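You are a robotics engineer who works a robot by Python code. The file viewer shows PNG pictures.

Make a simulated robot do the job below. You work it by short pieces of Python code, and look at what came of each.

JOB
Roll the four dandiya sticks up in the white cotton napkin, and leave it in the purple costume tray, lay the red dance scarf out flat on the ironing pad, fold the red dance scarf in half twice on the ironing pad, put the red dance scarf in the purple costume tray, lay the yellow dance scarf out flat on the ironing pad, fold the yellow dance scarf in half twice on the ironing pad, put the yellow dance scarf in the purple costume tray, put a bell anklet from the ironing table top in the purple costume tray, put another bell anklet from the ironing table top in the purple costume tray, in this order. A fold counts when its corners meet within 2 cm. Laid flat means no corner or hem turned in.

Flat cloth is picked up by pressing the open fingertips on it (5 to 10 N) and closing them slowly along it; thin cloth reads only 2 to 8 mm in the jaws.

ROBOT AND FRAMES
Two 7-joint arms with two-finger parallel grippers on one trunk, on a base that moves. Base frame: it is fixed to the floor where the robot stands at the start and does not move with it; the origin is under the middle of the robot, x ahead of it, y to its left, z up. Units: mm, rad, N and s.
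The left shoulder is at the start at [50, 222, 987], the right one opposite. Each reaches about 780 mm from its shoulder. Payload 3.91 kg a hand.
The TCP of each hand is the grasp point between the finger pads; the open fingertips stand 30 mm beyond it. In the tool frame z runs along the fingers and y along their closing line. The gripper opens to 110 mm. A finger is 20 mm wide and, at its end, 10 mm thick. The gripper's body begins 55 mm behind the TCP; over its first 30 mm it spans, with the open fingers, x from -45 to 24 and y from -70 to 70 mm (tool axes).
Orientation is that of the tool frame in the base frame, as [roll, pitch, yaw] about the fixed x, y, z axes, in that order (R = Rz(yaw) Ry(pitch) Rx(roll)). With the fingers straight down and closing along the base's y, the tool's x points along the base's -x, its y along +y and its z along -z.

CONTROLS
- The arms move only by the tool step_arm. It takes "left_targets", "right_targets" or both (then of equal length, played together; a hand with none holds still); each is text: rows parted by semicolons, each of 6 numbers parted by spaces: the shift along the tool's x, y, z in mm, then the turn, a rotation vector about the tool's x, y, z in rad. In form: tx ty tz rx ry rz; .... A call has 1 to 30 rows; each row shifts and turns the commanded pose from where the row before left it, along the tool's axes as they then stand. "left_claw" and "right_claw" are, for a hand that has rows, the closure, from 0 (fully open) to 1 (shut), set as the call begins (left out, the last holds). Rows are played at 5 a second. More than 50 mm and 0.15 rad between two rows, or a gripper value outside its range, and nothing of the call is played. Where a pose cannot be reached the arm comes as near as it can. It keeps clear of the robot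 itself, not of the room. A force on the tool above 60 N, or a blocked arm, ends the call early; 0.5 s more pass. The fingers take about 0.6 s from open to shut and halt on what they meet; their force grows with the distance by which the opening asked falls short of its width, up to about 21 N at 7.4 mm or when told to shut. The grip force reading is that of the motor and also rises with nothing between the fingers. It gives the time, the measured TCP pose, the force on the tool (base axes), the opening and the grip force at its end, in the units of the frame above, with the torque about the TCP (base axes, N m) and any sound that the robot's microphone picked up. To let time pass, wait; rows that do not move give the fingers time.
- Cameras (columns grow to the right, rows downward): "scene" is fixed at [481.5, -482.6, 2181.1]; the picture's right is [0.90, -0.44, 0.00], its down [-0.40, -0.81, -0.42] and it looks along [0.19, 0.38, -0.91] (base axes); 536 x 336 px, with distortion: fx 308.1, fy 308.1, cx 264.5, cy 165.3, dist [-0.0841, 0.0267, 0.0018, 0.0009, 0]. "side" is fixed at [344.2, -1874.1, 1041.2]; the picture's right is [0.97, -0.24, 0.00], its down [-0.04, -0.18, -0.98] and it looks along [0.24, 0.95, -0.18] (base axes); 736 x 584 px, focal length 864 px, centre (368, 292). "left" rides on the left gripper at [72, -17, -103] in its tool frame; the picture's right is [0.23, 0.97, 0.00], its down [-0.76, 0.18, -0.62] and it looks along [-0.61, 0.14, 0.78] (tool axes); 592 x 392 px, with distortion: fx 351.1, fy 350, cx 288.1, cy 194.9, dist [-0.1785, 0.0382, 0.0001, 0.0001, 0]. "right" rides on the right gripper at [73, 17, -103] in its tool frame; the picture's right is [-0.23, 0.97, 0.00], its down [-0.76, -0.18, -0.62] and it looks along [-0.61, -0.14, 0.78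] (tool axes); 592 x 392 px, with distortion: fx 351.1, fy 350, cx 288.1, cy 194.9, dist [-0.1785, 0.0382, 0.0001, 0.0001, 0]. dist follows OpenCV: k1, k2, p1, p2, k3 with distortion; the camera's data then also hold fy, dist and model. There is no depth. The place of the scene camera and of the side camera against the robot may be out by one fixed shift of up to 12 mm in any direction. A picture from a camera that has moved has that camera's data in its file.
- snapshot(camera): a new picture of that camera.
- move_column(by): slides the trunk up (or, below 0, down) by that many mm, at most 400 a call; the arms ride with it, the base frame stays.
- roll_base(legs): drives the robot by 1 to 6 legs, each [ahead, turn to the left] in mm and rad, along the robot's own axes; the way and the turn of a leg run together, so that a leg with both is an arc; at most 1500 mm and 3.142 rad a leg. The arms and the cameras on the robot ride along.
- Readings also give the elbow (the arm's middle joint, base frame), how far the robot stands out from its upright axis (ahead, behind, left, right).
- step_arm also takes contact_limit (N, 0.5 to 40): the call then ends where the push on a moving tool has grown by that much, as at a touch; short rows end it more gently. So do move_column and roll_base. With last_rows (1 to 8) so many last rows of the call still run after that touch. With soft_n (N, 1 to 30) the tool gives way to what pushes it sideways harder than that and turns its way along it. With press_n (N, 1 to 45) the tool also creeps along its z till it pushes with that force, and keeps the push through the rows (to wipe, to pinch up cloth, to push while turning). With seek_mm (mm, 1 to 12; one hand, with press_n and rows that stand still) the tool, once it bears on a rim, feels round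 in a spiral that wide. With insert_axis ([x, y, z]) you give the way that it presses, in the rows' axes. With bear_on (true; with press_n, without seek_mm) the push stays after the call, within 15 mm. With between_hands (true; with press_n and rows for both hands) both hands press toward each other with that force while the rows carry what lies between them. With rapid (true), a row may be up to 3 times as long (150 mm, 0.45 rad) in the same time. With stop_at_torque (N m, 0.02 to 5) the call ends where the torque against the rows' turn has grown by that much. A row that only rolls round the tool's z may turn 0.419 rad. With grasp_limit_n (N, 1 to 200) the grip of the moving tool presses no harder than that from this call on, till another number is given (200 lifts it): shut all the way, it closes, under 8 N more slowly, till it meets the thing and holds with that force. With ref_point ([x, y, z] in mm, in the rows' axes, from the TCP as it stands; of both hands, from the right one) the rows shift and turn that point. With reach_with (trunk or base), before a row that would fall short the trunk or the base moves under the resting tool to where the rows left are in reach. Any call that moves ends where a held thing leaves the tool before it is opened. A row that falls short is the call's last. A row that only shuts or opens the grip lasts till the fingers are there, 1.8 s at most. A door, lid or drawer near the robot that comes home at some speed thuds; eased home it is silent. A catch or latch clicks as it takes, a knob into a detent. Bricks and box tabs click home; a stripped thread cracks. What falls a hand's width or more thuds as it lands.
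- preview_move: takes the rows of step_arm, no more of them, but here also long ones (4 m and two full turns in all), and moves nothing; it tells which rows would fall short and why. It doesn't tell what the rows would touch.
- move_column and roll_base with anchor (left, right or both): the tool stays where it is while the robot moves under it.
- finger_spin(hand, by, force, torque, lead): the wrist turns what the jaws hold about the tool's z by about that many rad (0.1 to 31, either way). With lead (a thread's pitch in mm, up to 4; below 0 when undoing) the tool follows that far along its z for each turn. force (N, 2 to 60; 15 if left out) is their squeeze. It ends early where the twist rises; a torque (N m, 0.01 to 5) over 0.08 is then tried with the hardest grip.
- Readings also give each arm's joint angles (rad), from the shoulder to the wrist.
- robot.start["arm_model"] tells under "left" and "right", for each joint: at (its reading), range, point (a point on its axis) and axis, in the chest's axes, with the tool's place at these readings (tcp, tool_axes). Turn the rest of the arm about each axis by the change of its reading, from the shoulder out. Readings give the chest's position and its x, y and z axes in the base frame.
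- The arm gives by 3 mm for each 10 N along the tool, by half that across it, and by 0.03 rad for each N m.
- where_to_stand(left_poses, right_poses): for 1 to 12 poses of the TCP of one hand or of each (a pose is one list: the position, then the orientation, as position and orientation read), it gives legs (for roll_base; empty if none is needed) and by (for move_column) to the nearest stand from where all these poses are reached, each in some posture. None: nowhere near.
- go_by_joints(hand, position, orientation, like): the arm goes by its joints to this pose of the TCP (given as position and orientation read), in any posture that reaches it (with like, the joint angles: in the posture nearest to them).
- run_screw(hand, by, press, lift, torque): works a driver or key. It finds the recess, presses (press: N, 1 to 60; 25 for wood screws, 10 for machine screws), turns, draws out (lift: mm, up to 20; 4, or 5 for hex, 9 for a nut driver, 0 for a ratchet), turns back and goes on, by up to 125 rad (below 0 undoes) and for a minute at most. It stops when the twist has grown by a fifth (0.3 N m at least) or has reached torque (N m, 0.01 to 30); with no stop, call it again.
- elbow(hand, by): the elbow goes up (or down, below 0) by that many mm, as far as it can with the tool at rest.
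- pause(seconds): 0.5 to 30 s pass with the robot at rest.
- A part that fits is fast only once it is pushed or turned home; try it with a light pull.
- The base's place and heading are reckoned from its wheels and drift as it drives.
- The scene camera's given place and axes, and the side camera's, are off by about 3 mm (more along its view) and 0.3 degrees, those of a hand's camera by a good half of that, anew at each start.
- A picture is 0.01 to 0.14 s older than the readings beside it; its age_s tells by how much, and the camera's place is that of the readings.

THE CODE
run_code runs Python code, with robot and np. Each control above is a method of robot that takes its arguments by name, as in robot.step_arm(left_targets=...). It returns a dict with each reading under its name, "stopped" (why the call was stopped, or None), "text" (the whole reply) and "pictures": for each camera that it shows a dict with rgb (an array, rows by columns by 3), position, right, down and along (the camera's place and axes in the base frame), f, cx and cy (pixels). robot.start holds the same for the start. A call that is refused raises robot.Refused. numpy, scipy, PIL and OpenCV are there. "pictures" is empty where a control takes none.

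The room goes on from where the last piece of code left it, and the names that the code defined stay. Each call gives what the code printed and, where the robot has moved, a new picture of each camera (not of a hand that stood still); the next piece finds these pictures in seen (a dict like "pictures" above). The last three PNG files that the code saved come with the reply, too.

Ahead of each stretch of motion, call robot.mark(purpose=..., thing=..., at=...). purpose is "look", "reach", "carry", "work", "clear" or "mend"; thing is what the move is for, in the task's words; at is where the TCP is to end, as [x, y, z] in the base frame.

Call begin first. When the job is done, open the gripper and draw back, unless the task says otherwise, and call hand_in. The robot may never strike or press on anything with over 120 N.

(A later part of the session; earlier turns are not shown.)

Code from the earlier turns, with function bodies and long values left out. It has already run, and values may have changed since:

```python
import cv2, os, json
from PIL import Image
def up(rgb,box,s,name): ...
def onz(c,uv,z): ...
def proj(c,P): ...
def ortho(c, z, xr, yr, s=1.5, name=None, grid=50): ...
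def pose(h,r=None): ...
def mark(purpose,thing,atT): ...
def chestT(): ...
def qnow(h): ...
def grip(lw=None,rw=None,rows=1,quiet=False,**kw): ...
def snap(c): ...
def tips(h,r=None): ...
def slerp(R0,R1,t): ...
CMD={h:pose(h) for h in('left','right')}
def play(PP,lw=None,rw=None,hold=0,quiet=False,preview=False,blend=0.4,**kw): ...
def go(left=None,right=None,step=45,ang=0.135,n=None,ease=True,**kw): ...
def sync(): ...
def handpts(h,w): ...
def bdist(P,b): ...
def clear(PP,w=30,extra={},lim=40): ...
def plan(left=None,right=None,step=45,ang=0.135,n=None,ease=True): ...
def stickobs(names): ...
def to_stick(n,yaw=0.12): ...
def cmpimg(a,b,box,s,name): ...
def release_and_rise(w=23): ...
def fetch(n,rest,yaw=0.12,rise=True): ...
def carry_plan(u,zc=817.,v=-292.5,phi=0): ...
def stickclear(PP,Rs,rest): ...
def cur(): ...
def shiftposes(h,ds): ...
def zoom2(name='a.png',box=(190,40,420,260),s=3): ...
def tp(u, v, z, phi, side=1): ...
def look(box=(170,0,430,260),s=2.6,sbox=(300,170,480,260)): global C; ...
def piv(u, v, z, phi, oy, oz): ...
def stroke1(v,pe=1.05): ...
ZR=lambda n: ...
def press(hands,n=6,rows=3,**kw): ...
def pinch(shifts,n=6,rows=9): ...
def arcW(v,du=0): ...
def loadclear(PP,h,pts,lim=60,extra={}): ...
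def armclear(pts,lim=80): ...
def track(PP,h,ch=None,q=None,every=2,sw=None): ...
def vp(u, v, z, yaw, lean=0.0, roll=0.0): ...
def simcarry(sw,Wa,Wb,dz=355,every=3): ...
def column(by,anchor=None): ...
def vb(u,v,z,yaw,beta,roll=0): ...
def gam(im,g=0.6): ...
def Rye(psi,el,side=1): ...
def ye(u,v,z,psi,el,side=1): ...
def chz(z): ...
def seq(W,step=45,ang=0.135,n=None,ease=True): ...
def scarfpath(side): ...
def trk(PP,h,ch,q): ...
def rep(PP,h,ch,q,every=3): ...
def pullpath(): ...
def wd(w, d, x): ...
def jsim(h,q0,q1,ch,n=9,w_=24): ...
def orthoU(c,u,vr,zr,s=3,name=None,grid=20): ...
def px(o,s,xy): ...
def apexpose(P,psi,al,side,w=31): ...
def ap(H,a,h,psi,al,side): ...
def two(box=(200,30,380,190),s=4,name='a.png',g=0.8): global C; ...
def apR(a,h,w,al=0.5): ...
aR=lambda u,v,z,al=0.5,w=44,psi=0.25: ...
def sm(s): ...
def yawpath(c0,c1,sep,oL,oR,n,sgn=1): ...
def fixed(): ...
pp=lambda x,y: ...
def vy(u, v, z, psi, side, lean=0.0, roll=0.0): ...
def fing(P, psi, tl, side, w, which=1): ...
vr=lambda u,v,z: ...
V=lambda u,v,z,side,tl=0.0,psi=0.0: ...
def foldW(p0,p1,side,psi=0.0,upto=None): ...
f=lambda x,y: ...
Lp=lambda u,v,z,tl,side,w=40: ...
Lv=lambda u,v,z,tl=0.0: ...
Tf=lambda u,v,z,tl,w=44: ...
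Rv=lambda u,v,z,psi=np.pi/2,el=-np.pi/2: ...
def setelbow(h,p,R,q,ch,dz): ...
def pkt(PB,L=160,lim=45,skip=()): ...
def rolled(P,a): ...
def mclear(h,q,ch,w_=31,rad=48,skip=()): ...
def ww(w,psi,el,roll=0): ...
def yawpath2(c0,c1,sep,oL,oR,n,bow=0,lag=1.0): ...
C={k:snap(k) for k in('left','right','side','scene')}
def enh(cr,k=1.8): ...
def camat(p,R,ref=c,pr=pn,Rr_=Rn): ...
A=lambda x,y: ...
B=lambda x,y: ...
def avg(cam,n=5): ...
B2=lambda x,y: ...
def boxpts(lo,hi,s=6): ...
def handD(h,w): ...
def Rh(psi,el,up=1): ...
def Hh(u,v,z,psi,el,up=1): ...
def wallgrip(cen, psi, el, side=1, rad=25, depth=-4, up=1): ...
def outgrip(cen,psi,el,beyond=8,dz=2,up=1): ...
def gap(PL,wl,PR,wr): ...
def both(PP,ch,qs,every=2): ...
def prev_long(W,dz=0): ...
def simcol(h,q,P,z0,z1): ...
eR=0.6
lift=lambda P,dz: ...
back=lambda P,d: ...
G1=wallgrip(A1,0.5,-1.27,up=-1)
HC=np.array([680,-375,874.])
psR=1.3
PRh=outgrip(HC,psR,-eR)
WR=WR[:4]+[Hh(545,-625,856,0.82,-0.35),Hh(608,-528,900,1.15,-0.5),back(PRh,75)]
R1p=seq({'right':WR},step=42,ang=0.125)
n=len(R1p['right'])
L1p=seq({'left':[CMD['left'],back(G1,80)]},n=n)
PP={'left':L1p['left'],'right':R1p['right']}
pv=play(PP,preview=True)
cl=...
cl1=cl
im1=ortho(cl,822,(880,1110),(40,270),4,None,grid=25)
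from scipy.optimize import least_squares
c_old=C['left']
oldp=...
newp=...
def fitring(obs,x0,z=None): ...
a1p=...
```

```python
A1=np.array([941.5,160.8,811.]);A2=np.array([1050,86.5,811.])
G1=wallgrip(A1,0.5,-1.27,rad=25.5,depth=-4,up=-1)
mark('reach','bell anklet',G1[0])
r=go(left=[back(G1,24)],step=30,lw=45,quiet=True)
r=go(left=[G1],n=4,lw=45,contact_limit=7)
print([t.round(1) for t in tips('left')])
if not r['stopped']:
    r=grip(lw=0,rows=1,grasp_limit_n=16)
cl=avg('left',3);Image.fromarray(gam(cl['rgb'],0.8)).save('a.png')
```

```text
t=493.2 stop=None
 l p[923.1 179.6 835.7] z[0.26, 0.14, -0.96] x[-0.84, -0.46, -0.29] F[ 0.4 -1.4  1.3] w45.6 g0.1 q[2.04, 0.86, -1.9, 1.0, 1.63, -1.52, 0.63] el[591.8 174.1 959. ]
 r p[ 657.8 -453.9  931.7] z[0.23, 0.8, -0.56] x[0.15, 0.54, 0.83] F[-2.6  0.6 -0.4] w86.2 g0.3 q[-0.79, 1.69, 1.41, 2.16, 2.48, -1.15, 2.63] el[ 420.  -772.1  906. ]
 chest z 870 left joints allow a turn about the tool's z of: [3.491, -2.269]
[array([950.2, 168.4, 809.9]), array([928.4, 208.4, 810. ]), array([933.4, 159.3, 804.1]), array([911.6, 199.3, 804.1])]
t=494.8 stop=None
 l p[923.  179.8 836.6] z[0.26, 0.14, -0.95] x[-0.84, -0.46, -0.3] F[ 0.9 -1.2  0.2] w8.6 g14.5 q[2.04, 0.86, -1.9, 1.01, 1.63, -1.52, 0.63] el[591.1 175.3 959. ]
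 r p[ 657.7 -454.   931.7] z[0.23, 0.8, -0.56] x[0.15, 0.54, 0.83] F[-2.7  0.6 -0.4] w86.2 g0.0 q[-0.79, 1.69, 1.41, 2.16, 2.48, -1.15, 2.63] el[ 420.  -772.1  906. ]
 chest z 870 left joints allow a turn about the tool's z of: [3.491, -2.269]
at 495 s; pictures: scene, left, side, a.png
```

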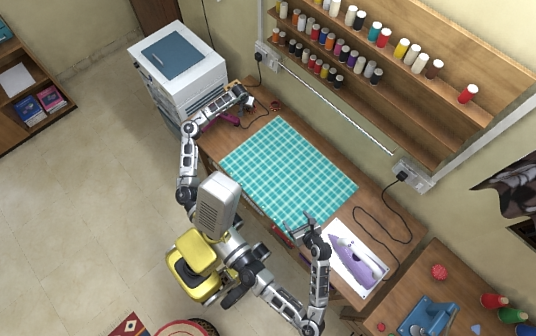

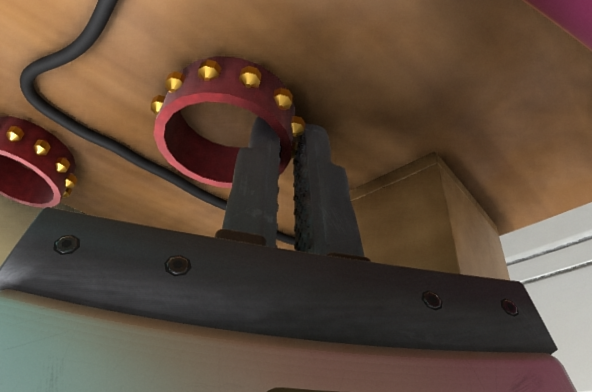

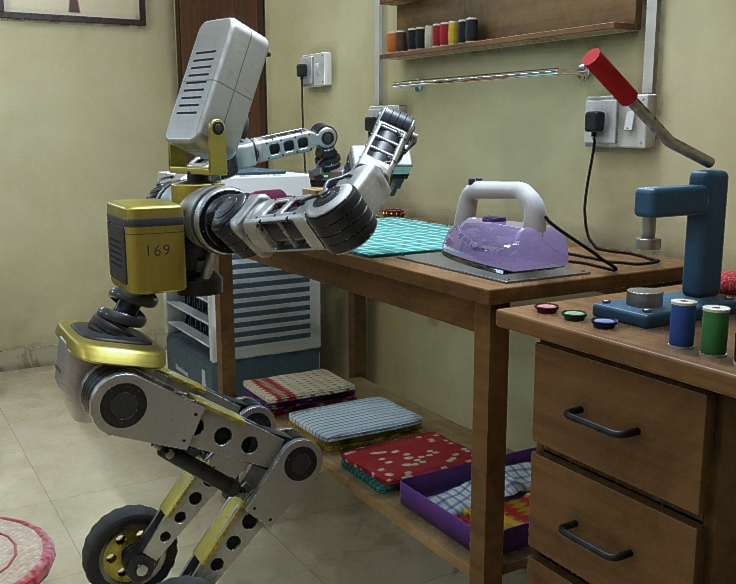

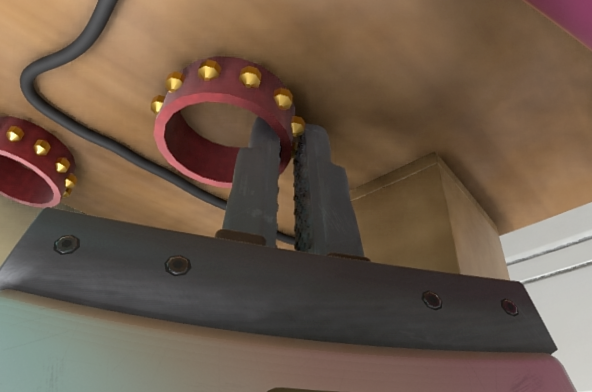

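```python
dP=-0.35
PLh=wallgrip(HC,psR-np.pi/2+dP,-1.27,rad=25.5,up=-1)
mark('carry','bell anklet',PLh[0])
L3p=plan(left=[lift(G1,48),Hh(885,45,892,0.2,-1.27,-1),Hh(765,-215,882,-0.4,-1.27,-1),PLh],step=42)
q=rep(L3p,'left',chestT(),qnow('left'),5);clear(L3p,10)
print([gap(P,10,CMD['right'],86)[0] for P in L3p['left'][-5:]])
pv=play(L3p,preview=True)
if 'every row is in reach' in pv['text']:
    r=play(L3p,lw=0)
    cl=avg('left',3);cr=avg('right',3)
    Image.fromarray(np.vstack([gam(cl['rgb'],0.8),gam(cr['rgb'],0.8)])).save('a.png')
```

```text
l 0 [930. 184. 833.] [2.07, 0.82, -1.89, 0.95, 1.64, -1.57, 0.6] e0 el [595. 167. 969.] wr [ 873.  153. 1043.] {}
l 5 [874.  21. 891.] [2.22, 0.79, -1.78, 1.4, 1.76, -1.68, 0.74] e0 el [ 583.  160. 1002.] wr [ 809.   11. 1101.] {}
l 10 [ 790. -161.  884.] [2.22, 0.59, -1.65, 1.71, 1.92, -1.58, 0.89] e0 el [ 607.  110. 1026.] wr [ 727. -143. 1094.] {}
l 15 [ 703. -341.  871.] [2.23, 0.14, -1.54, 1.66, 1.98, -1.46, 0.98] e0 el [ 633.  -17. 1052.] wr [ 649. -304. 1081.] {}
l 16 [ 696. -355.  870.] [2.23, 0.1, -1.53, 1.64, 1.98, -1.45, 0.98] e0 el [ 633.  -30. 1053.] wr [ 643. -317. 1080.] {}
left 17 rows, near: {'table': (22, 0), 'dryer': (36, 0), 'block': (29, 0)}
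[151, 117, 81, 47, 35]
17 rows: every row is in reach
t=498.8 stop=None
 l p[ 689.8 -350.9  899.4] z[0.24, -0.17, -0.95] x[-0.78, 0.56, -0.3] F[ 1.3  1.4 -0.4] w8.6 g15.7 q[2.24, 0.09, -1.54, 1.63, 1.99, -1.44, 0.97] el[ 631.   -31.5 1055. ]
 r p[ 657.8 -453.9  931.7] z[0.23, 0.8, -0.56] x[0.15, 0.54, 0.83] F[-1.8 -0.6  0.4] w86.2 g0.1 q[-0.79, 1.69, 1.41, 2.16, 2.48, -1.15, 2.63] el[ 420.  -772.1  906. ]
 chest z 870 left joints allow a turn about the tool's z of: [4.014, -2.443]
at 499 s; pictures: scene, left, side, a.png
```

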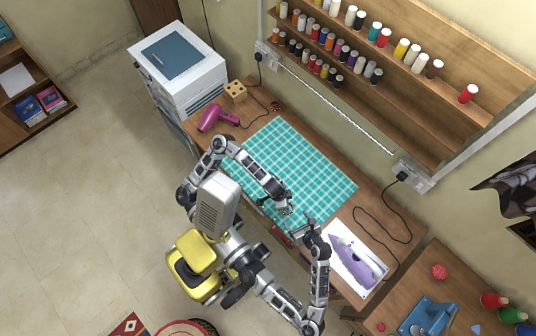

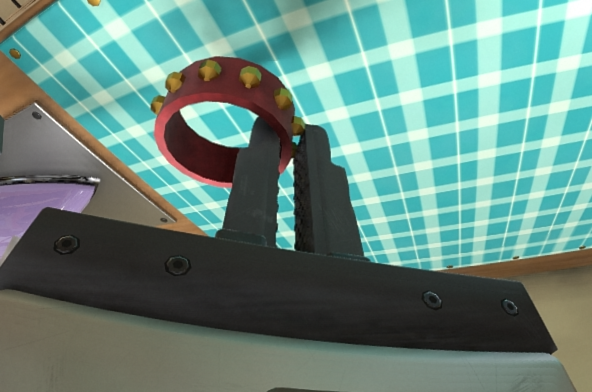

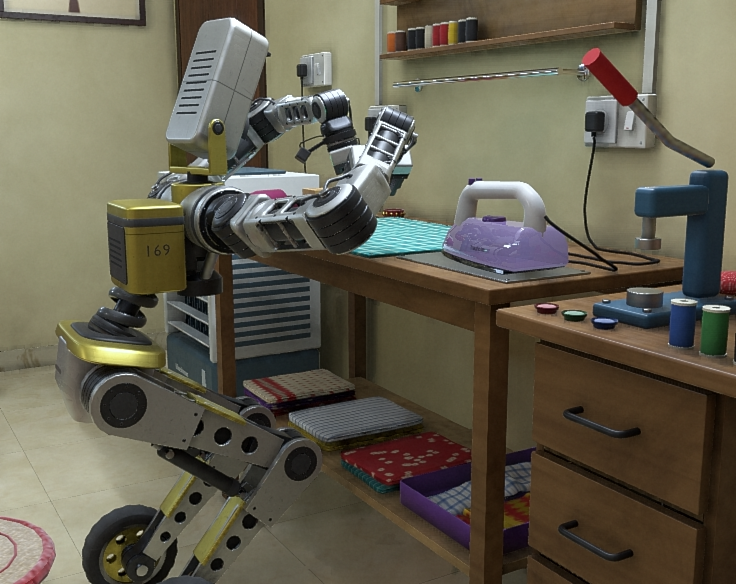

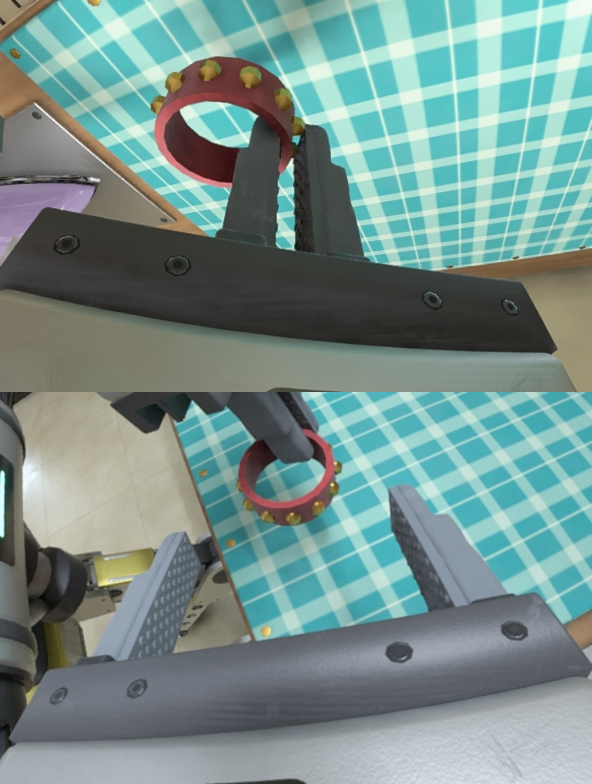

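```python
def ringpts(cen,r=28,dz=10,n=36): return np.array([np.array(cen)+[r*np.cos(a),r*np.sin(a),dz] for a in np.arange(n)*2*np.pi/n])
def overlay(cam,box,s,sets,name=None,g=0.8):
    im=cv2.resize(gam(cam['rgb'],g)[box[1]:box[3],box[0]:box[2]],None,fx=s,fy=s,interpolation=cv2.INTER_CUBIC).copy()
    for P,col in sets:
        for uv in proj(cam,P):
            if np.all(np.isfinite(uv)):cv2.circle(im,(int((uv[0]-box[0]+0.5)*s),int((uv[1]-box[1]+0.5)*s)),2,col,-1)
    if name:Image.fromarray(im).save(name)
    return im
overlay(cr,(200,0,380,150),5,[(ringpts(HC),(0,255,0)),(ringpts(HC,24),(0,255,0)),(ringpts(HC,28,-10),(255,255,0))],'a.png')
overlay(cl,(130,40,340,200),4,[(ringpts(HC),(0,255,0)),(ringpts(HC,24),(0,255,0)),(ringpts(HC,28,-10),(255,255,0))],'b.png')
sd=avg('side',3);sc=avg('scene',3)
i1=overlay(sd,(270,80,430,220),5,[]);i2=overlay(sc,(250,160,350,260),7,[])
Image.fromarray(np.hstack([i1,i2])).save('c.png')
print(gap(pose('left'),9,PRh,86))
```

```text
(22, [-24.0, -66.0, -88.0], [76.0, -5.0, -84.0])
at 499 s; pictures: a.png, b.png, c.png
```

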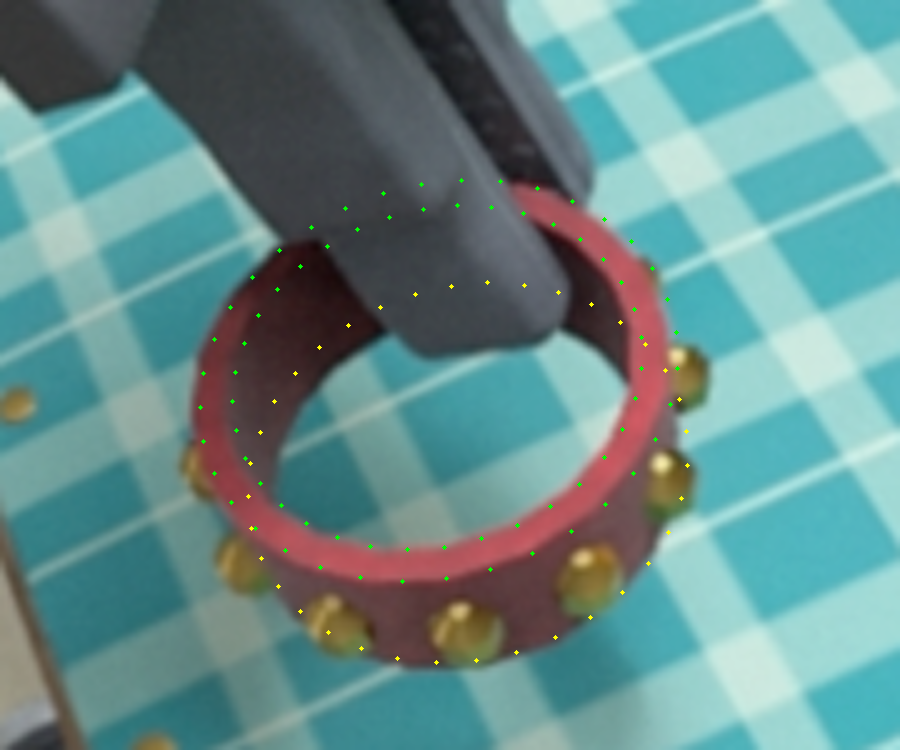

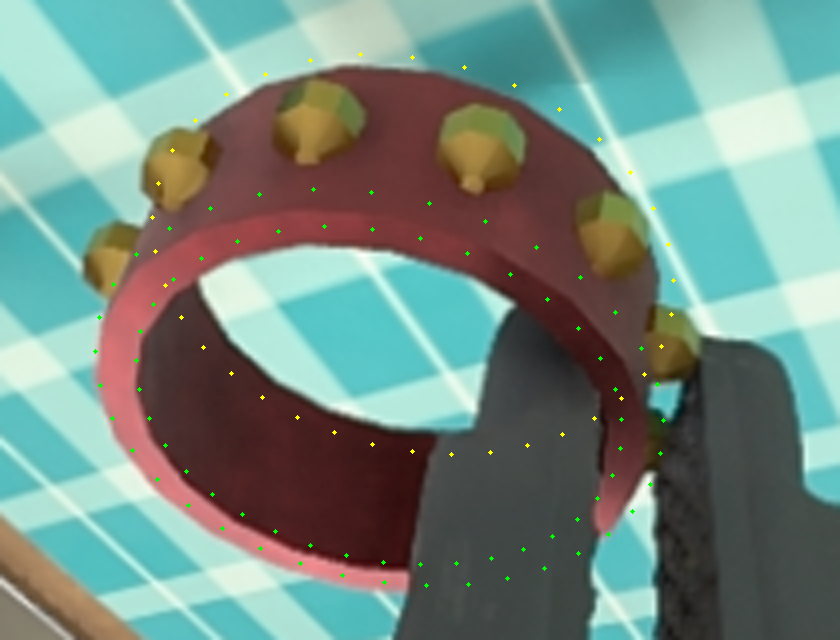

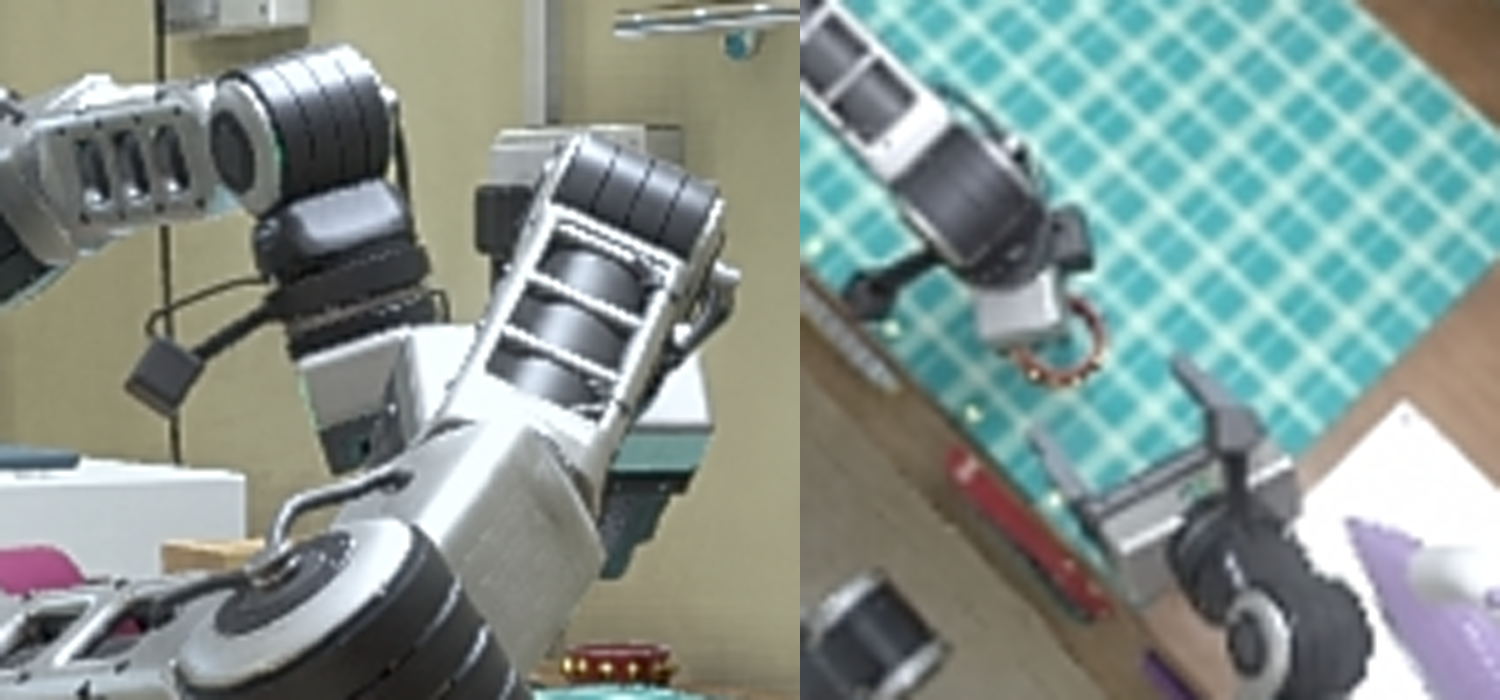

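```python
PRh=outgrip(HC+[-1,0,0],psR,-eR,beyond=9,dz=1)
mark('reach','bell anklet',PRh[0])
r=go(right=[back(PRh,22)],step=30,rw=86,quiet=True)
r=go(right=[PRh],n=3,rw=86,contact_limit=7)
if not r['stopped']:
    r=grip(rw=0,rows=1,grasp_limit_n=14)
cl=avg('left',3);cr=avg('right',3)
Image.fromarray(np.vstack([gam(cl['rgb'],0.8),gam(cr['rgb'],0.8)])).save('a.png')
```

```text
t=501.2 stop=None
 l p[ 690.1 -350.4  899.3] z[0.24, -0.17, -0.95] x[-0.78, 0.56, -0.3] F[ 1.1  1.1 -0.5] w8.6 g15.0 q[2.24, 0.09, -1.54, 1.62, 1.99, -1.45, 0.97] el[ 631.3  -30.6 1055. ]
 r p[ 674.1 -392.7  887.1] z[0.22, 0.79, -0.57] x[0.15, 0.55, 0.82] F[-2.6 -1.1  0.5] w86.2 g0.0 q[-0.8, 1.84, 1.24, 2.27, 2.37, -0.86, 2.68] el[ 453.5 -761.2  932. ]
 chest z 869 right joints allow a turn about the tool's z of: [0.349, -5.76]
t=502.5 stop=None
 l p[ 689.8 -350.4  899.3] z[0.24, -0.17, -0.96] x[-0.78, 0.56, -0.3] F[-0.8  2.6 -0.5] w8.6 g15.7 q[2.24, 0.09, -1.54, 1.62, 1.99, -1.45, 0.97] el[ 631.3  -30.6 1055. ]
 r p[ 674.4 -392.7  887. ] z[0.22, 0.79, -0.57] x[0.15, 0.54, 0.82] F[-1.  -2.3  0.8] w61.2 g11.9 q[-0.8, 1.84, 1.24, 2.27, 2.37, -0.86, 2.69] el[ 453.5 -761.2  932. ]
 chest z 869 right joints allow a turn about the tool's z of: [0.349, -5.76]
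at 503 s; pictures: scene, right, side, a.png
```

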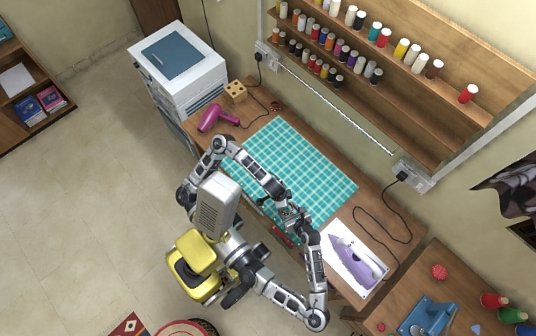

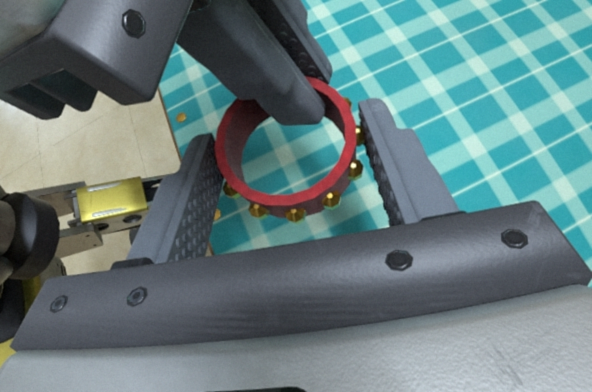

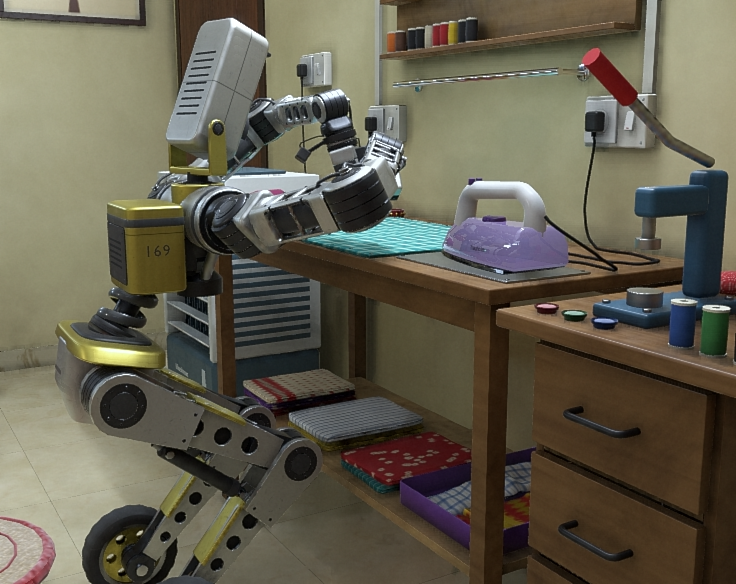

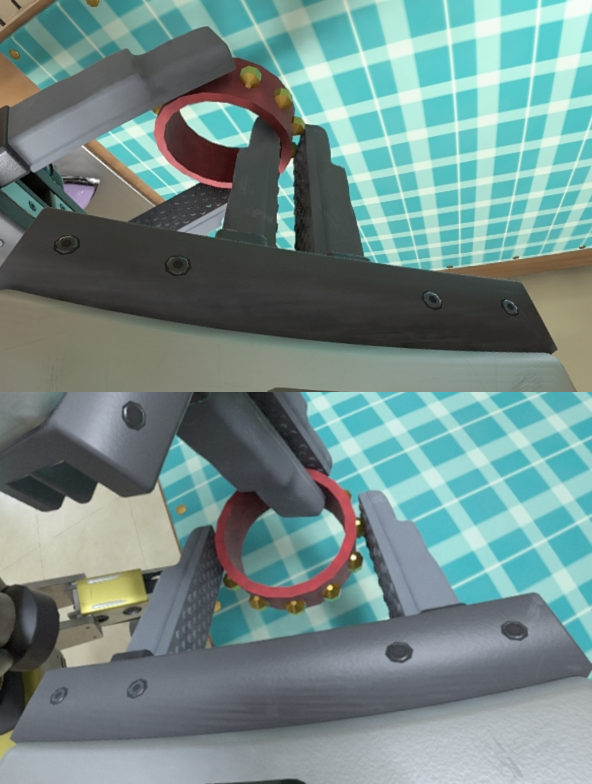

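```python
PLc=CMD['left'];PRc=CMD['right']
print([gap(back(PLc,d),30,PRc,61)[0] for d in(0,10,20,30,45)])
G2=wallgrip(A2,0.2,-1.03,rad=25.5,up=-1)
T1=np.array([888,-728,322.])
PT1=outgrip(T1,-0.27,-0.62,beyond=9,dz=1)
WRd=[PRc,back(PRh,60),Hh(608,-528,900,1.15,-0.5),Hh(543,-625,856,0.82,-0.35),Hh(530,-690,745,0.48,-0.33),Hh(560,-705,580,0.25,-0.48),Hh(715,-715,455,0.0,-0.58),lift(back(PT1,30),32)]
Rd=seq({'right':WRd},step=42,ang=0.125);n=len(Rd['right'])
q=rep(Rd,'right',chestT(),qnow('right'),2);clear(Rd,61,lim=50)
q=rep(seq({'right':[WRd[-1],PT1]}),'right',chestT(),q,2)
Ld=seq({'left':[back(PLc,28),Hh(715,-300,915,-0.55,-1.25,-1),Hh(850,-110,912,-0.15,-1.15,-1),back(G2,80)]},step=42)
print(n,len(Ld['left']))
Ld['left']+= [Ld['left'][-1]]*(n-len(Ld['left']))
q=rep(Ld,'left',chestT(),qnow('left'),6);clear(Ld,46)
print([gap(a,46,b,61)[0] for a,b in zip(Ld['left'][:5],Rd['right'][:5])])
```

```text
[15, 15, 19, 19, 22]
r 0 [ 675. -389.  885.] [-0.76, 1.78, 1.27, 2.24, 2.42, -0.96, 2.66] e0 el [ 439. -767.  923.] wr [ 626. -564. 1009.] {}
r 2 [ 645. -458.  902.] [-0.68, 1.51, 1.32, 2.23, 2.46, -1.21, 2.64] e0 el [ 385. -776.  868.] wr [ 585. -634. 1020.] {}
r 4 [ 607. -529.  899.] [-0.62, 1.22, 1.42, 2.21, 2.47, -1.45, 2.62] e0 el [ 333. -763.  799.] wr [ 527. -705. 1005.] {}
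r 6 [ 566. -591.  871.] [-0.6, 0.87, 1.56, 2.22, 2.41, -1.62, 2.61] e0 el [ 281. -715.  723.] wr [ 445. -753.  957.] {}
r 8 [ 539. -644.  823.] [-0.59, 0.59, 1.62, 2.19, 2.29, -1.73, 2.5] e0 el [ 250. -657.  673.] wr [ 384. -780.  898.] {}
r 10 [ 531. -686.  752.] [-0.55, 0.34, 1.58, 2.15, 2.07, -1.74, 2.31] e0 el [ 240. -594.  637.] wr [ 348. -786.  823.] {}
r 12 [ 544. -697.  670.] [-0.51, 0.17, 1.44, 2.14, 1.81, -1.68, 2.14] e0 el [ 245. -544.  615.] wr [ 355. -771.  755.] {}
r 14 [ 559. -704.  587.] [-0.47, 0.03, 1.31, 2.08, 1.55, -1.57, 1.98] e0 el [ 257. -503.  602.] wr [ 370. -755.  688.] {}
r 16 [ 619. -709.  533.] [-0.34, -0.01, 1.13, 2.01, 1.28, -1.4, 1.99] e0 el [ 294. -490.  586.] wr [ 430. -739.  642.] {}
r 18 [ 683. -713.  481.] [-0.19, -0.04, 0.99, 1.86, 1.03, -1.22, 2.0] e0 el [ 340. -481.  575.] wr [ 497. -723.  598.] {}
r 20 [ 751. -717.  435.] [-0.02, -0.06, 0.9, 1.65, 0.82, -1.01, 2.04] e0 el [ 393. -476.  571.] wr [ 568. -706.  557.] {}
r 22 [ 822. -721.  395.] [0.19, -0.06, 0.86, 1.35, 0.63, -0.77, 2.07] e0 el [ 454. -478.  579.] wr [ 644. -688.  521.] {}
r 24 [ 872. -723.  367.] [0.35, -0.02, 0.86, 1.06, 0.54, -0.56, 2.09] e0 el [ 501. -491.  594.] wr [ 699. -676.  495.] {}
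right 25 rows, near: {'ironh': (47, 2), 'table': (44, 8), 'legR': (29, 18), 'tray': (12, 24)}
r 0 [ 883. -727.  342.] [0.4, 0.06, 0.82, 0.83, 0.69, -0.44, 1.96] e0 el [ 513. -515.  601.] wr [ 711. -679.  470.] {}
r 1 [ 895. -730.  318.] [0.49, 0.18, 0.76, 0.49, 1.1, -0.3, 1.59] e0 el [ 535. -550.  620.] wr [ 723. -682.  446.] {'tray': 44}
25 15
l 0 [ 701. -329.  905.] [2.28, 0.17, -1.51, 1.62, 2.04, -1.52, 0.94] e0 el [ 621.   -8. 1064.] wr [ 645. -292. 1114.] {}
l 6 [ 834. -133.  912.] [2.25, 0.61, -1.67, 1.61, 1.83, -1.57, 0.83] e0 el [ 601.  117. 1028.] wr [ 748. -116. 1114.] {}
l 12 [974.  59. 883.] [2.1, 0.71, -1.8, 1.11, 1.61, -1.42, 0.53] e0 el [609. 141. 987.] wr [ 867.   45. 1075.] {}
l 18 [1007.  104.  876.] [2.05, 0.65, -1.81, 0.87, 1.6, -1.36, 0.43] e0 el [624. 127. 979.] wr [ 896.   81. 1064.] {}
l 24 [1007.  104.  876.] [2.05, 0.65, -1.81, 0.87, 1.6, -1.36, 0.43] e0 el [624. 127. 979.] wr [ 896.   81. 1064.] {}
left 25 rows, near: {}
[37, 98, 170, 238, 310]
at 503 s; pictures: none, as the robot has not moved
```

```python
T1=np.array([873,-722,322.]);PT1=outgrip(T1,-0.2,-0.65,beyond=9,dz=1)
mark('clear','bell anklet',back(PLc,28)[0])
P0_={'left':[PLc,PLc,back(PLc,12),back(PLc,28)]}
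r=play(P0_,lw=30)
print(r['right_width'])
cr=avg('right',2);Image.fromarray(gam(cr['rgb'],0.8)).save('a.png')
WRd=[CMD['right'],back(PRh,60),Hh(608,-528,900,1.15,-0.5),Hh(543,-625,856,0.82,-0.35),Hh(530,-688,745,0.48,-0.33),Hh(560,-698,580,0.25,-0.48),Hh(715,-703,460,0.0,-0.58),lift(back(PT1,30),34)]
Rd=seq({'right':WRd},step=42,ang=0.125);n=len(Rd['right'])
Ld=seq({'left':[CMD['left'],Hh(715,-300,915,-0.55,-1.25,-1),Hh(850,-110,912,-0.15,-1.15,-1),back(G2,80)]},step=34)
print(n,len(Ld['left']))
Ld['left']+= [Ld['left'][-1]]*(n-len(Ld['left']))
PP={'left':Ld['left'],'right':Rd['right']}
clear(PP,61,lim=50)
pv=play(PP,preview=True)
```

```text
t=504.0 stop=None
 l p[ 682.9 -345.8  926.3] z[0.24, -0.17, -0.96] x[-0.78, 0.56, -0.3] F[ 1.4 -2.1 -1.5] w29.6 g0.1 q[2.27, 0.1, -1.5, 1.59, 2.03, -1.51, 0.95] el[ 623.6  -28.3 1063. ]
 r p[ 673.7 -392.2  886.9] z[0.22, 0.79, -0.57] x[0.15, 0.55, 0.82] F[-2.9 -0.6  0.6] w61.2 g12.0 q[-0.8, 1.84, 1.24, 2.27, 2.37, -0.86, 2.69] el[ 453.5 -761.2  932. ]
 chest z 869 left joints allow a turn about the tool's z of: [4.014, -2.443]
61.2
25 18
left 25 rows, near: {}
right 25 rows, near: {'ironh': (46, 2), 'table': (44, 8), 'legR': (39, 18), 'tray': (15, 24)}
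hands apart 27.0
25 rows: every row is in reach
at 504 s; pictures: scene, left, side, a.png
```

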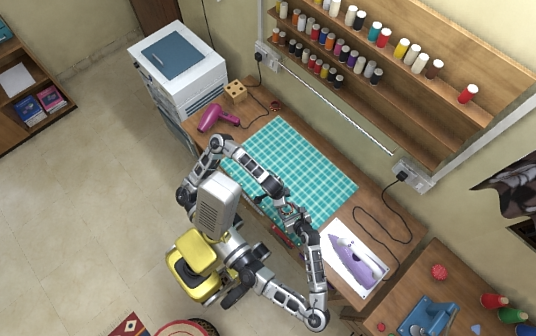

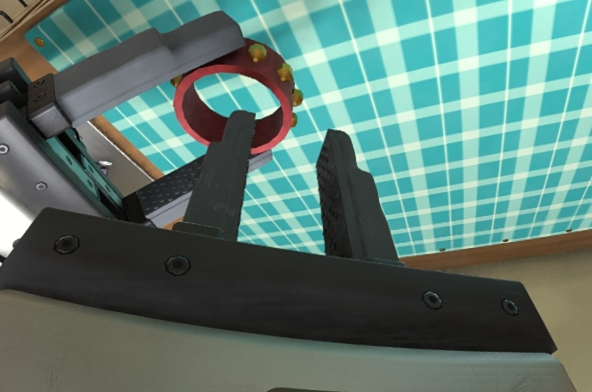

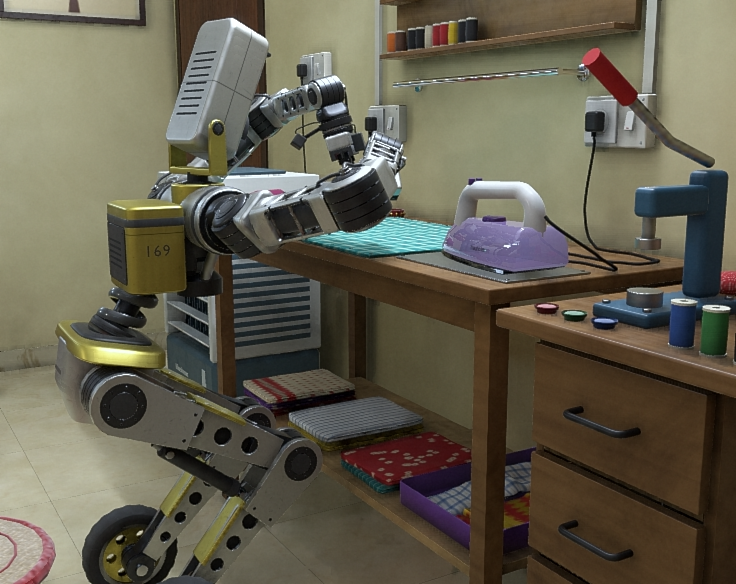

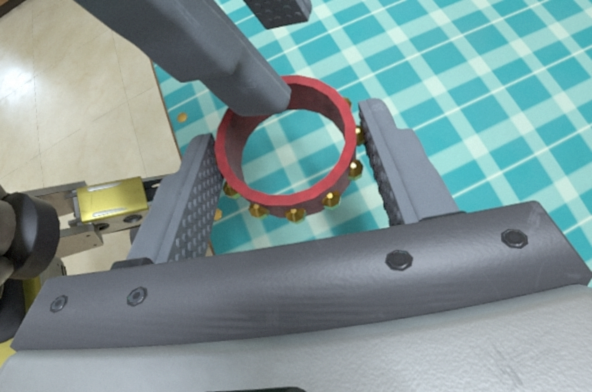

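```python
print(gap(CMD['left'],46,CMD['right'],61))
mark('carry','bell anklet',PT1[0])
r=play(PP,lw=45,rw=0,grasp_limit_n=15)
cl=avg('left',4);cr=avg('right',4)
Image.fromarray(np.vstack([gam(cl['rgb'],0.8),gam(cr['rgb'],0.6)])).save('a.png')
```

```text
(15, [10.0, -33.0, 30.0], [10.0, -30.0, 10.0])
t=509.4 stop=None
 l p[991.  101.4 900.2] z[0.5, 0.1, -0.86] x[-0.84, -0.18, -0.51] F[-0.4 -1.3 -0.8] w44.8 g0.1 q[2.04, 0.66, -1.8, 0.88, 1.6, -1.36, 0.44] el[623.1 128.3 978. ]
 r p[ 832.  -713.2  387.3] z[0.78, -0.15, -0.6] x[0.59, -0.12, 0.8] F[-1.9 -0.4  1.1] w61.2 g12.0 q[0.21, 0.08, 0.65, 1.13, 0.62, -0.6, 2.25] el[ 463.8 -515.   584. ]
 chest z 870 left joints allow a turn about the tool's z of: [3.316, -2.443] | right joints allow a turn about the tool's z of: [0.0, -6.283]
at 509 s; pictures: scene, right, left, side, a.png
```

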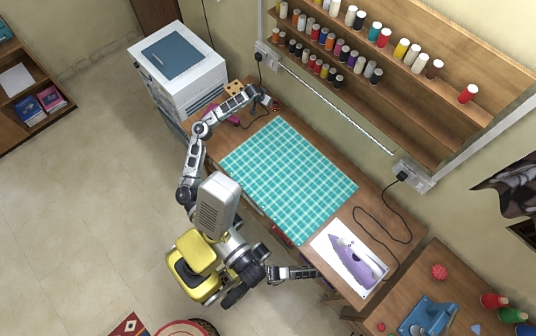

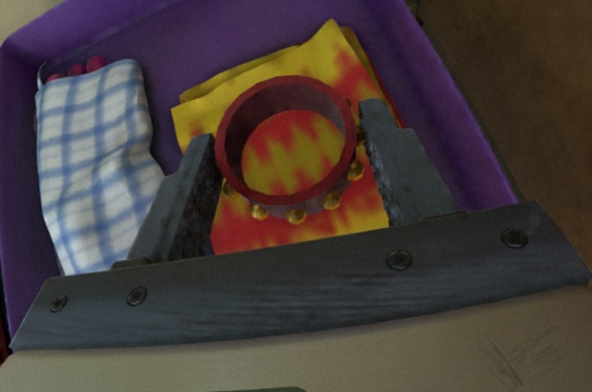

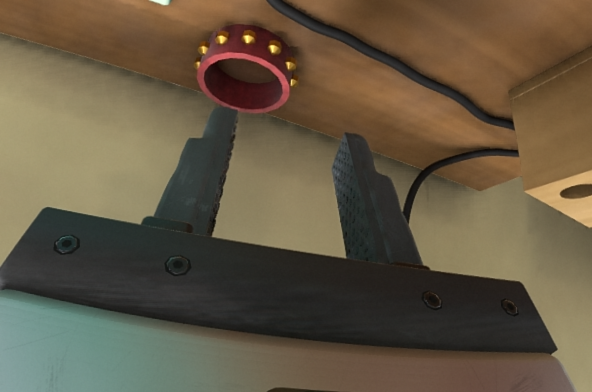

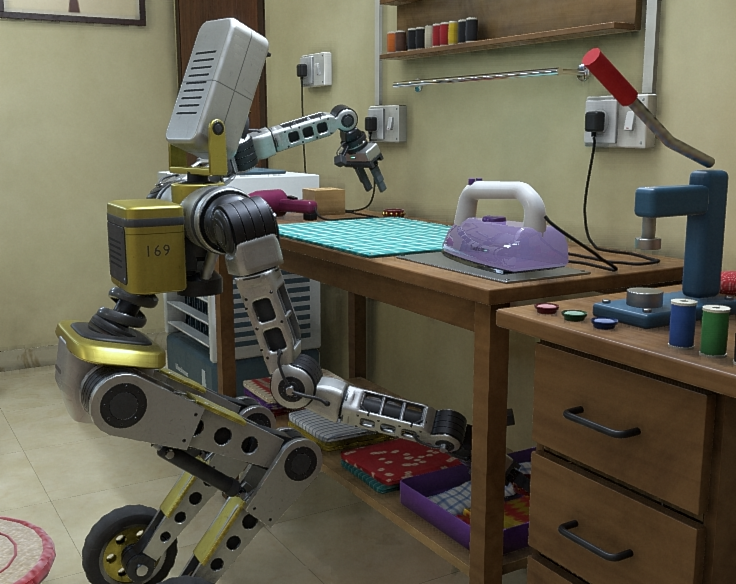

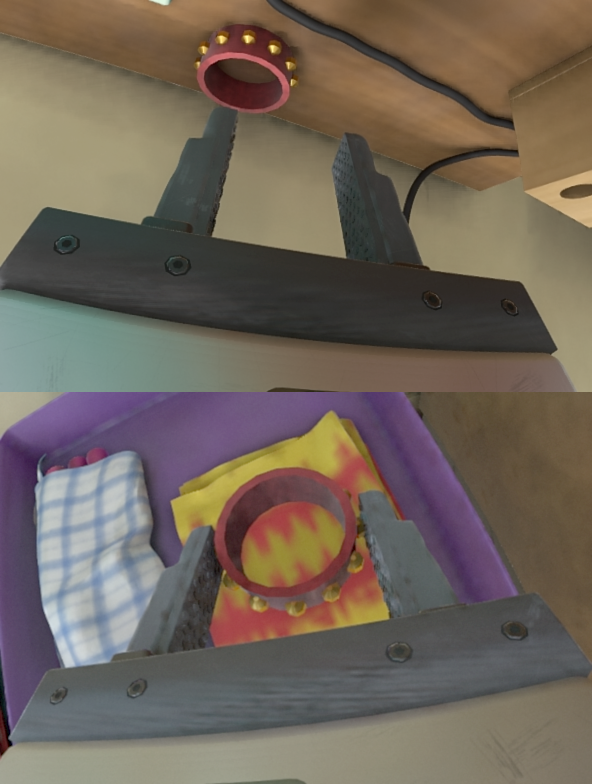

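```python
cc=dict(cr);cc['rgb']=gam(cr['rgb'],0.55)
ortho(cc,312,(830,1060),(-830,-500),3,'a.png',grid=25)
up(cc['rgb'],(290,0,430,140),7,'b.png')
up(cc['rgb'],(10,30,230,200),4,'c.png')
cT=cr
```

```text
at 509 s; pictures: a.png, b.png, c.png
```

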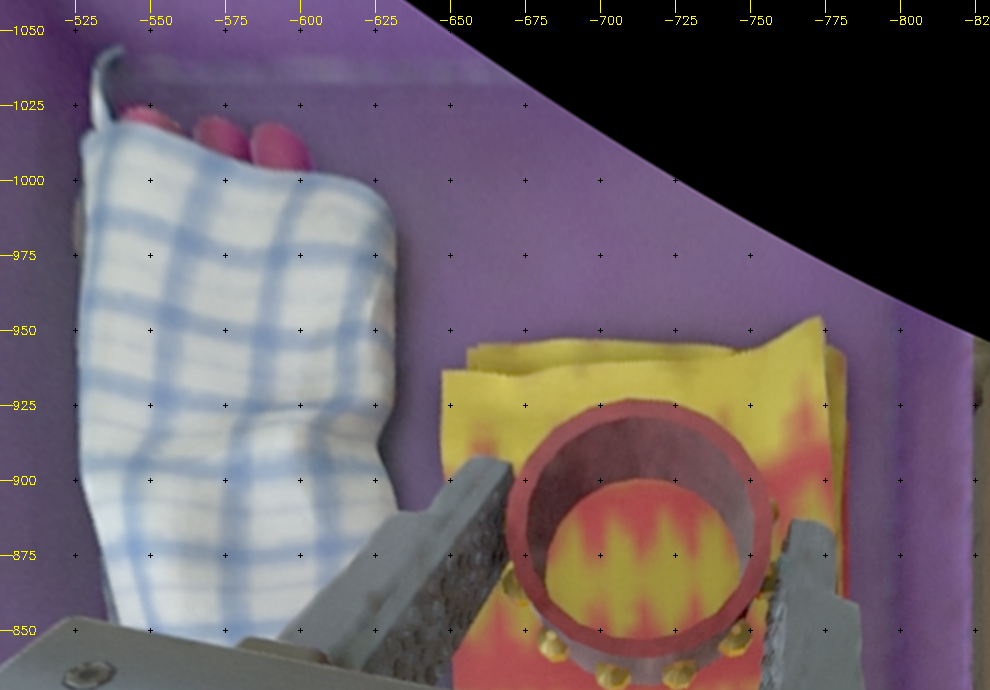

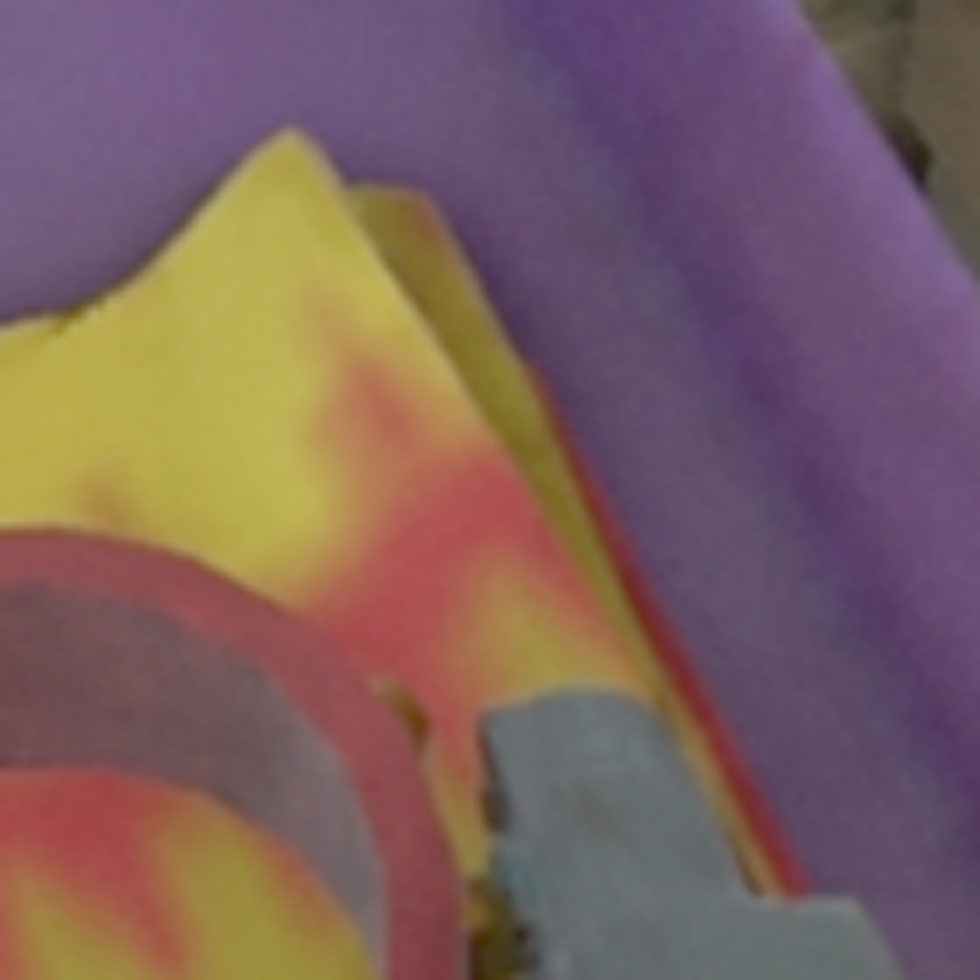

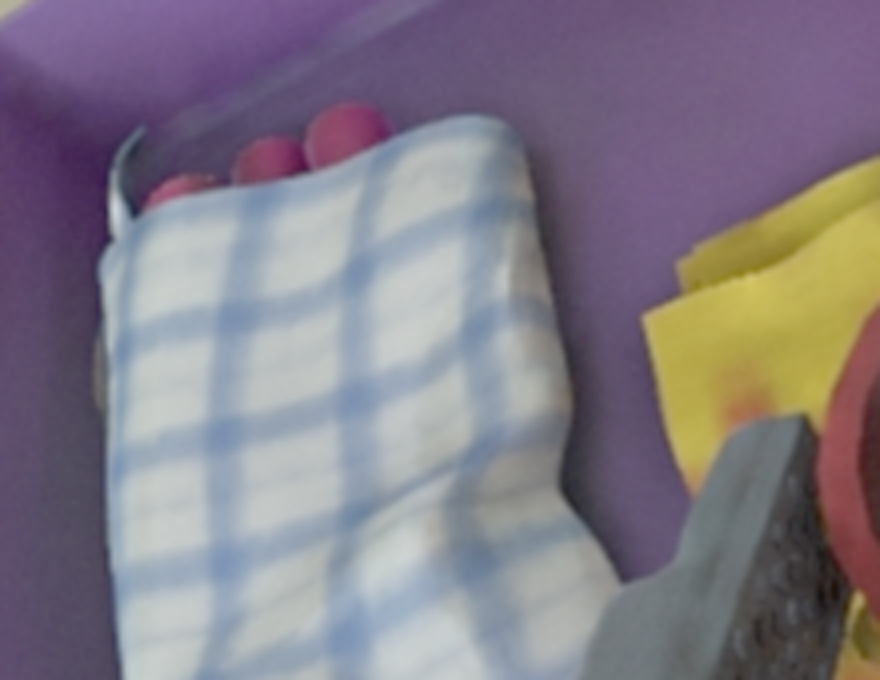

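```python
T1=np.array([914,-746,322.])
for CH2 in(830,815):
  ql=simcol('left',qnow('left'),CMD['left'],870,CH2);qr=simcol('right',qnow('right'),CMD['right'],870,CH2)
  print('CH',CH2,ql.round(2).tolist(),qr.round(2).tolist())
  PT1=outgrip(T1,-0.35,-0.63,beyond=9,dz=1)
  q=rep(seq({'right':[CMD['right'],lift(PT1,30),PT1]},step=30),'right',chz(CH2),qr,2)
  WRu=[PT1,lift(back(PT1,35),30),Hh(715,-703,460,0.0,-0.58),Hh(560,-698,580,0.25,-0.48),Hh(530,-688,745,0.48,-0.33),Hh(543,-625,856,0.82,-0.35),Hh(608,-528,900,1.15,-0.5),back(PRh,75),PRh]
  Ru=seq({'right':WRu},step=42,ang=0.125);o=trk(Ru,'right',chz(CH2),q)
  print('up: maxerr',max(x[1] for x in o).round(1),'end',o[-1][0].round(2).tolist(),'q6min',min(x[0][5] for x in o).round(2),'q7max',max(x[0][6] for x in o).round(2),'arm',[(i,armclear(x[2],35)) for i,x in enumerate(o) if armclear(x[2],35)])
  G2=wallgrip(A2,0.2,-1.0,rad=25.5,up=-1)
  q=rep(seq({'left':[CMD['left'],G2]}),'left',chz(CH2),ql,2)
  PLh2=wallgrip(HC,psR-np.pi/2+dP,-1.0,rad=25.5,up=-1)
  q=rep(seq({'left':[G2,back(G2,55),Hh(900,-70,885,-0.1,-1.0,-1),PLh2]}),'left',chz(CH2),q,5)
H_=handD('right',74)@PT1[1].T+PT1[0];lo=H_[H_[:,2]<352];print('low points v range',lo[:,1].min().round(),lo[:,1].max().round(),'zmin',H_[:,2].min().round())
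```

```text
CH 830 [2.09, 0.57, -1.78, 0.72, 1.62, -1.43, 0.34] [0.21, 0.04, 0.67, 1.31, 0.5, -0.73, 2.37]
r 0 [ 871. -725.  365.] [0.26, 0.05, 0.68, 1.23, 0.46, -0.68, 2.38] e0 el [ 477. -508.  547.] wr [ 700. -685.  497.] {'base': 45}
r 2 [ 916. -746.  349.] [0.45, 0.1, 0.7, 0.89, 0.36, -0.47, 2.42] e0 el [ 528. -525.  571.] wr [ 748. -687.  479.] {}
r 4 [ 921. -748.  318.] [0.51, 0.19, 0.62, 0.62, 0.57, -0.29, 2.29] e0 el [ 541. -550.  585.] wr [ 754. -687.  447.] {'tray': 45}
up: maxerr 0.0 end [-0.96, 1.88, 1.54, 2.2, 2.37, -0.98, 2.78] q6min -1.62 q7max 2.78 arm []
l 0 [1020.  107.  854.] [2.04, 0.57, -1.79, 0.7, 1.61, -1.38, 0.34] e0 el [636. 105. 944.] wr [ 907.   84. 1041.] {}
l 2 [1047.  112.  807.] [1.93, 0.53, -1.79, 0.61, 1.61, -1.26, 0.3] e0 el [651.  94. 920.] wr [931.  88. 992.] {'table': 36, 'dryerh': 33}
l 0 [1033.  109.  831.] [1.99, 0.57, -1.79, 0.7, 1.6, -1.31, 0.34] e0 el [640. 106. 933.] wr [ 916.   85. 1016.] {'table': 47}
l 5 [912. -52. 882.] [2.21, 0.71, -1.73, 1.47, 1.66, -1.45, 0.71] e0 el [594. 141. 970.] wr [ 793.  -44. 1067.] {}
l 10 [ 785. -233.  876.] [2.28, 0.5, -1.59, 1.81, 1.78, -1.4, 0.99] e0 el [ 606.   87. 1005.] wr [ 675. -187. 1062.] {}
l 14 [ 697. -356.  870.] [2.32, 0.2, -1.49, 1.8, 1.83, -1.33, 1.1] e0 el [ 614.    1. 1032.] wr [ 600. -287. 1055.] {}
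CH 815 [2.1, 0.53, -1.78, 0.63, 1.62, -1.46, 0.3] [0.2, 0.03, 0.68, 1.37, 0.46, -0.78, 2.4]
r 0 [ 871. -725.  365.] [0.26, 0.04, 0.68, 1.29, 0.43, -0.73, 2.42] e0 el [ 477. -505.  532.] wr [ 700. -685.  497.] {'base': 35}
r 2 [ 916. -746.  349.] [0.44, 0.08, 0.71, 0.98, 0.31, -0.53, 2.47] e0 el [ 526. -519.  554.] wr [ 748. -687.  479.] {'base': 46}
r 4 [ 921. -748.  318.] [0.49, 0.15, 0.67, 0.74, 0.43, -0.37, 2.38] e0 el [ 536. -538.  564.] wr [ 754. -687.  447.] {'tray': 45, 'base': 44}
up: maxerr 0.0 end [-0.9, 1.9, 1.52, 2.16, 2.41, -1.0, 2.79] q6min -1.66 q7max 2.79 arm [(3, {'base': 33}), (4, {'base': 30}), (5, {'base': 32})]
l 0 [1020.  107.  854.] [2.05, 0.53, -1.78, 0.62, 1.62, -1.41, 0.3] e0 el [638.  94. 935.] wr [ 907.   84. 1041.] {'table': 45}
l 2 [1047.  112.  807.] [1.95, 0.49, -1.78, 0.54, 1.62, -1.29, 0.26] e0 el [654.  84. 911.] wr [931.  88. 992.] {'table': 25, 'dryerh': 29}
l 0 [1033.  109.  831.] [2.01, 0.54, -1.78, 0.63, 1.61, -1.34, 0.31] e0 el [643.  97. 924.] wr [ 916.   85. 1016.] {'table': 36, 'dryerh': 46}
l 5 [912. -52. 882.] [2.23, 0.69, -1.72, 1.42, 1.67, -1.48, 0.68] e0 el [594. 136. 961.] wr [ 793.  -44. 1067.] {}
l 10 [ 785. -233.  876.] [2.3, 0.49, -1.58, 1.77, 1.81, -1.43, 0.96] e0 el [603.  85. 996.] wr [ 675. -187. 1062.] {}
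l 14 [ 697. -356.  870.] [2.34, 0.2, -1.48, 1.76, 1.86, -1.35, 1.07] e0 el [ 610.   -0. 1022.] wr [ 600. -287. 1055.] {}
low points v range -796.0 -658.0 zmin 310.0
at 509 s; pictures: none, as the robot has not moved
```

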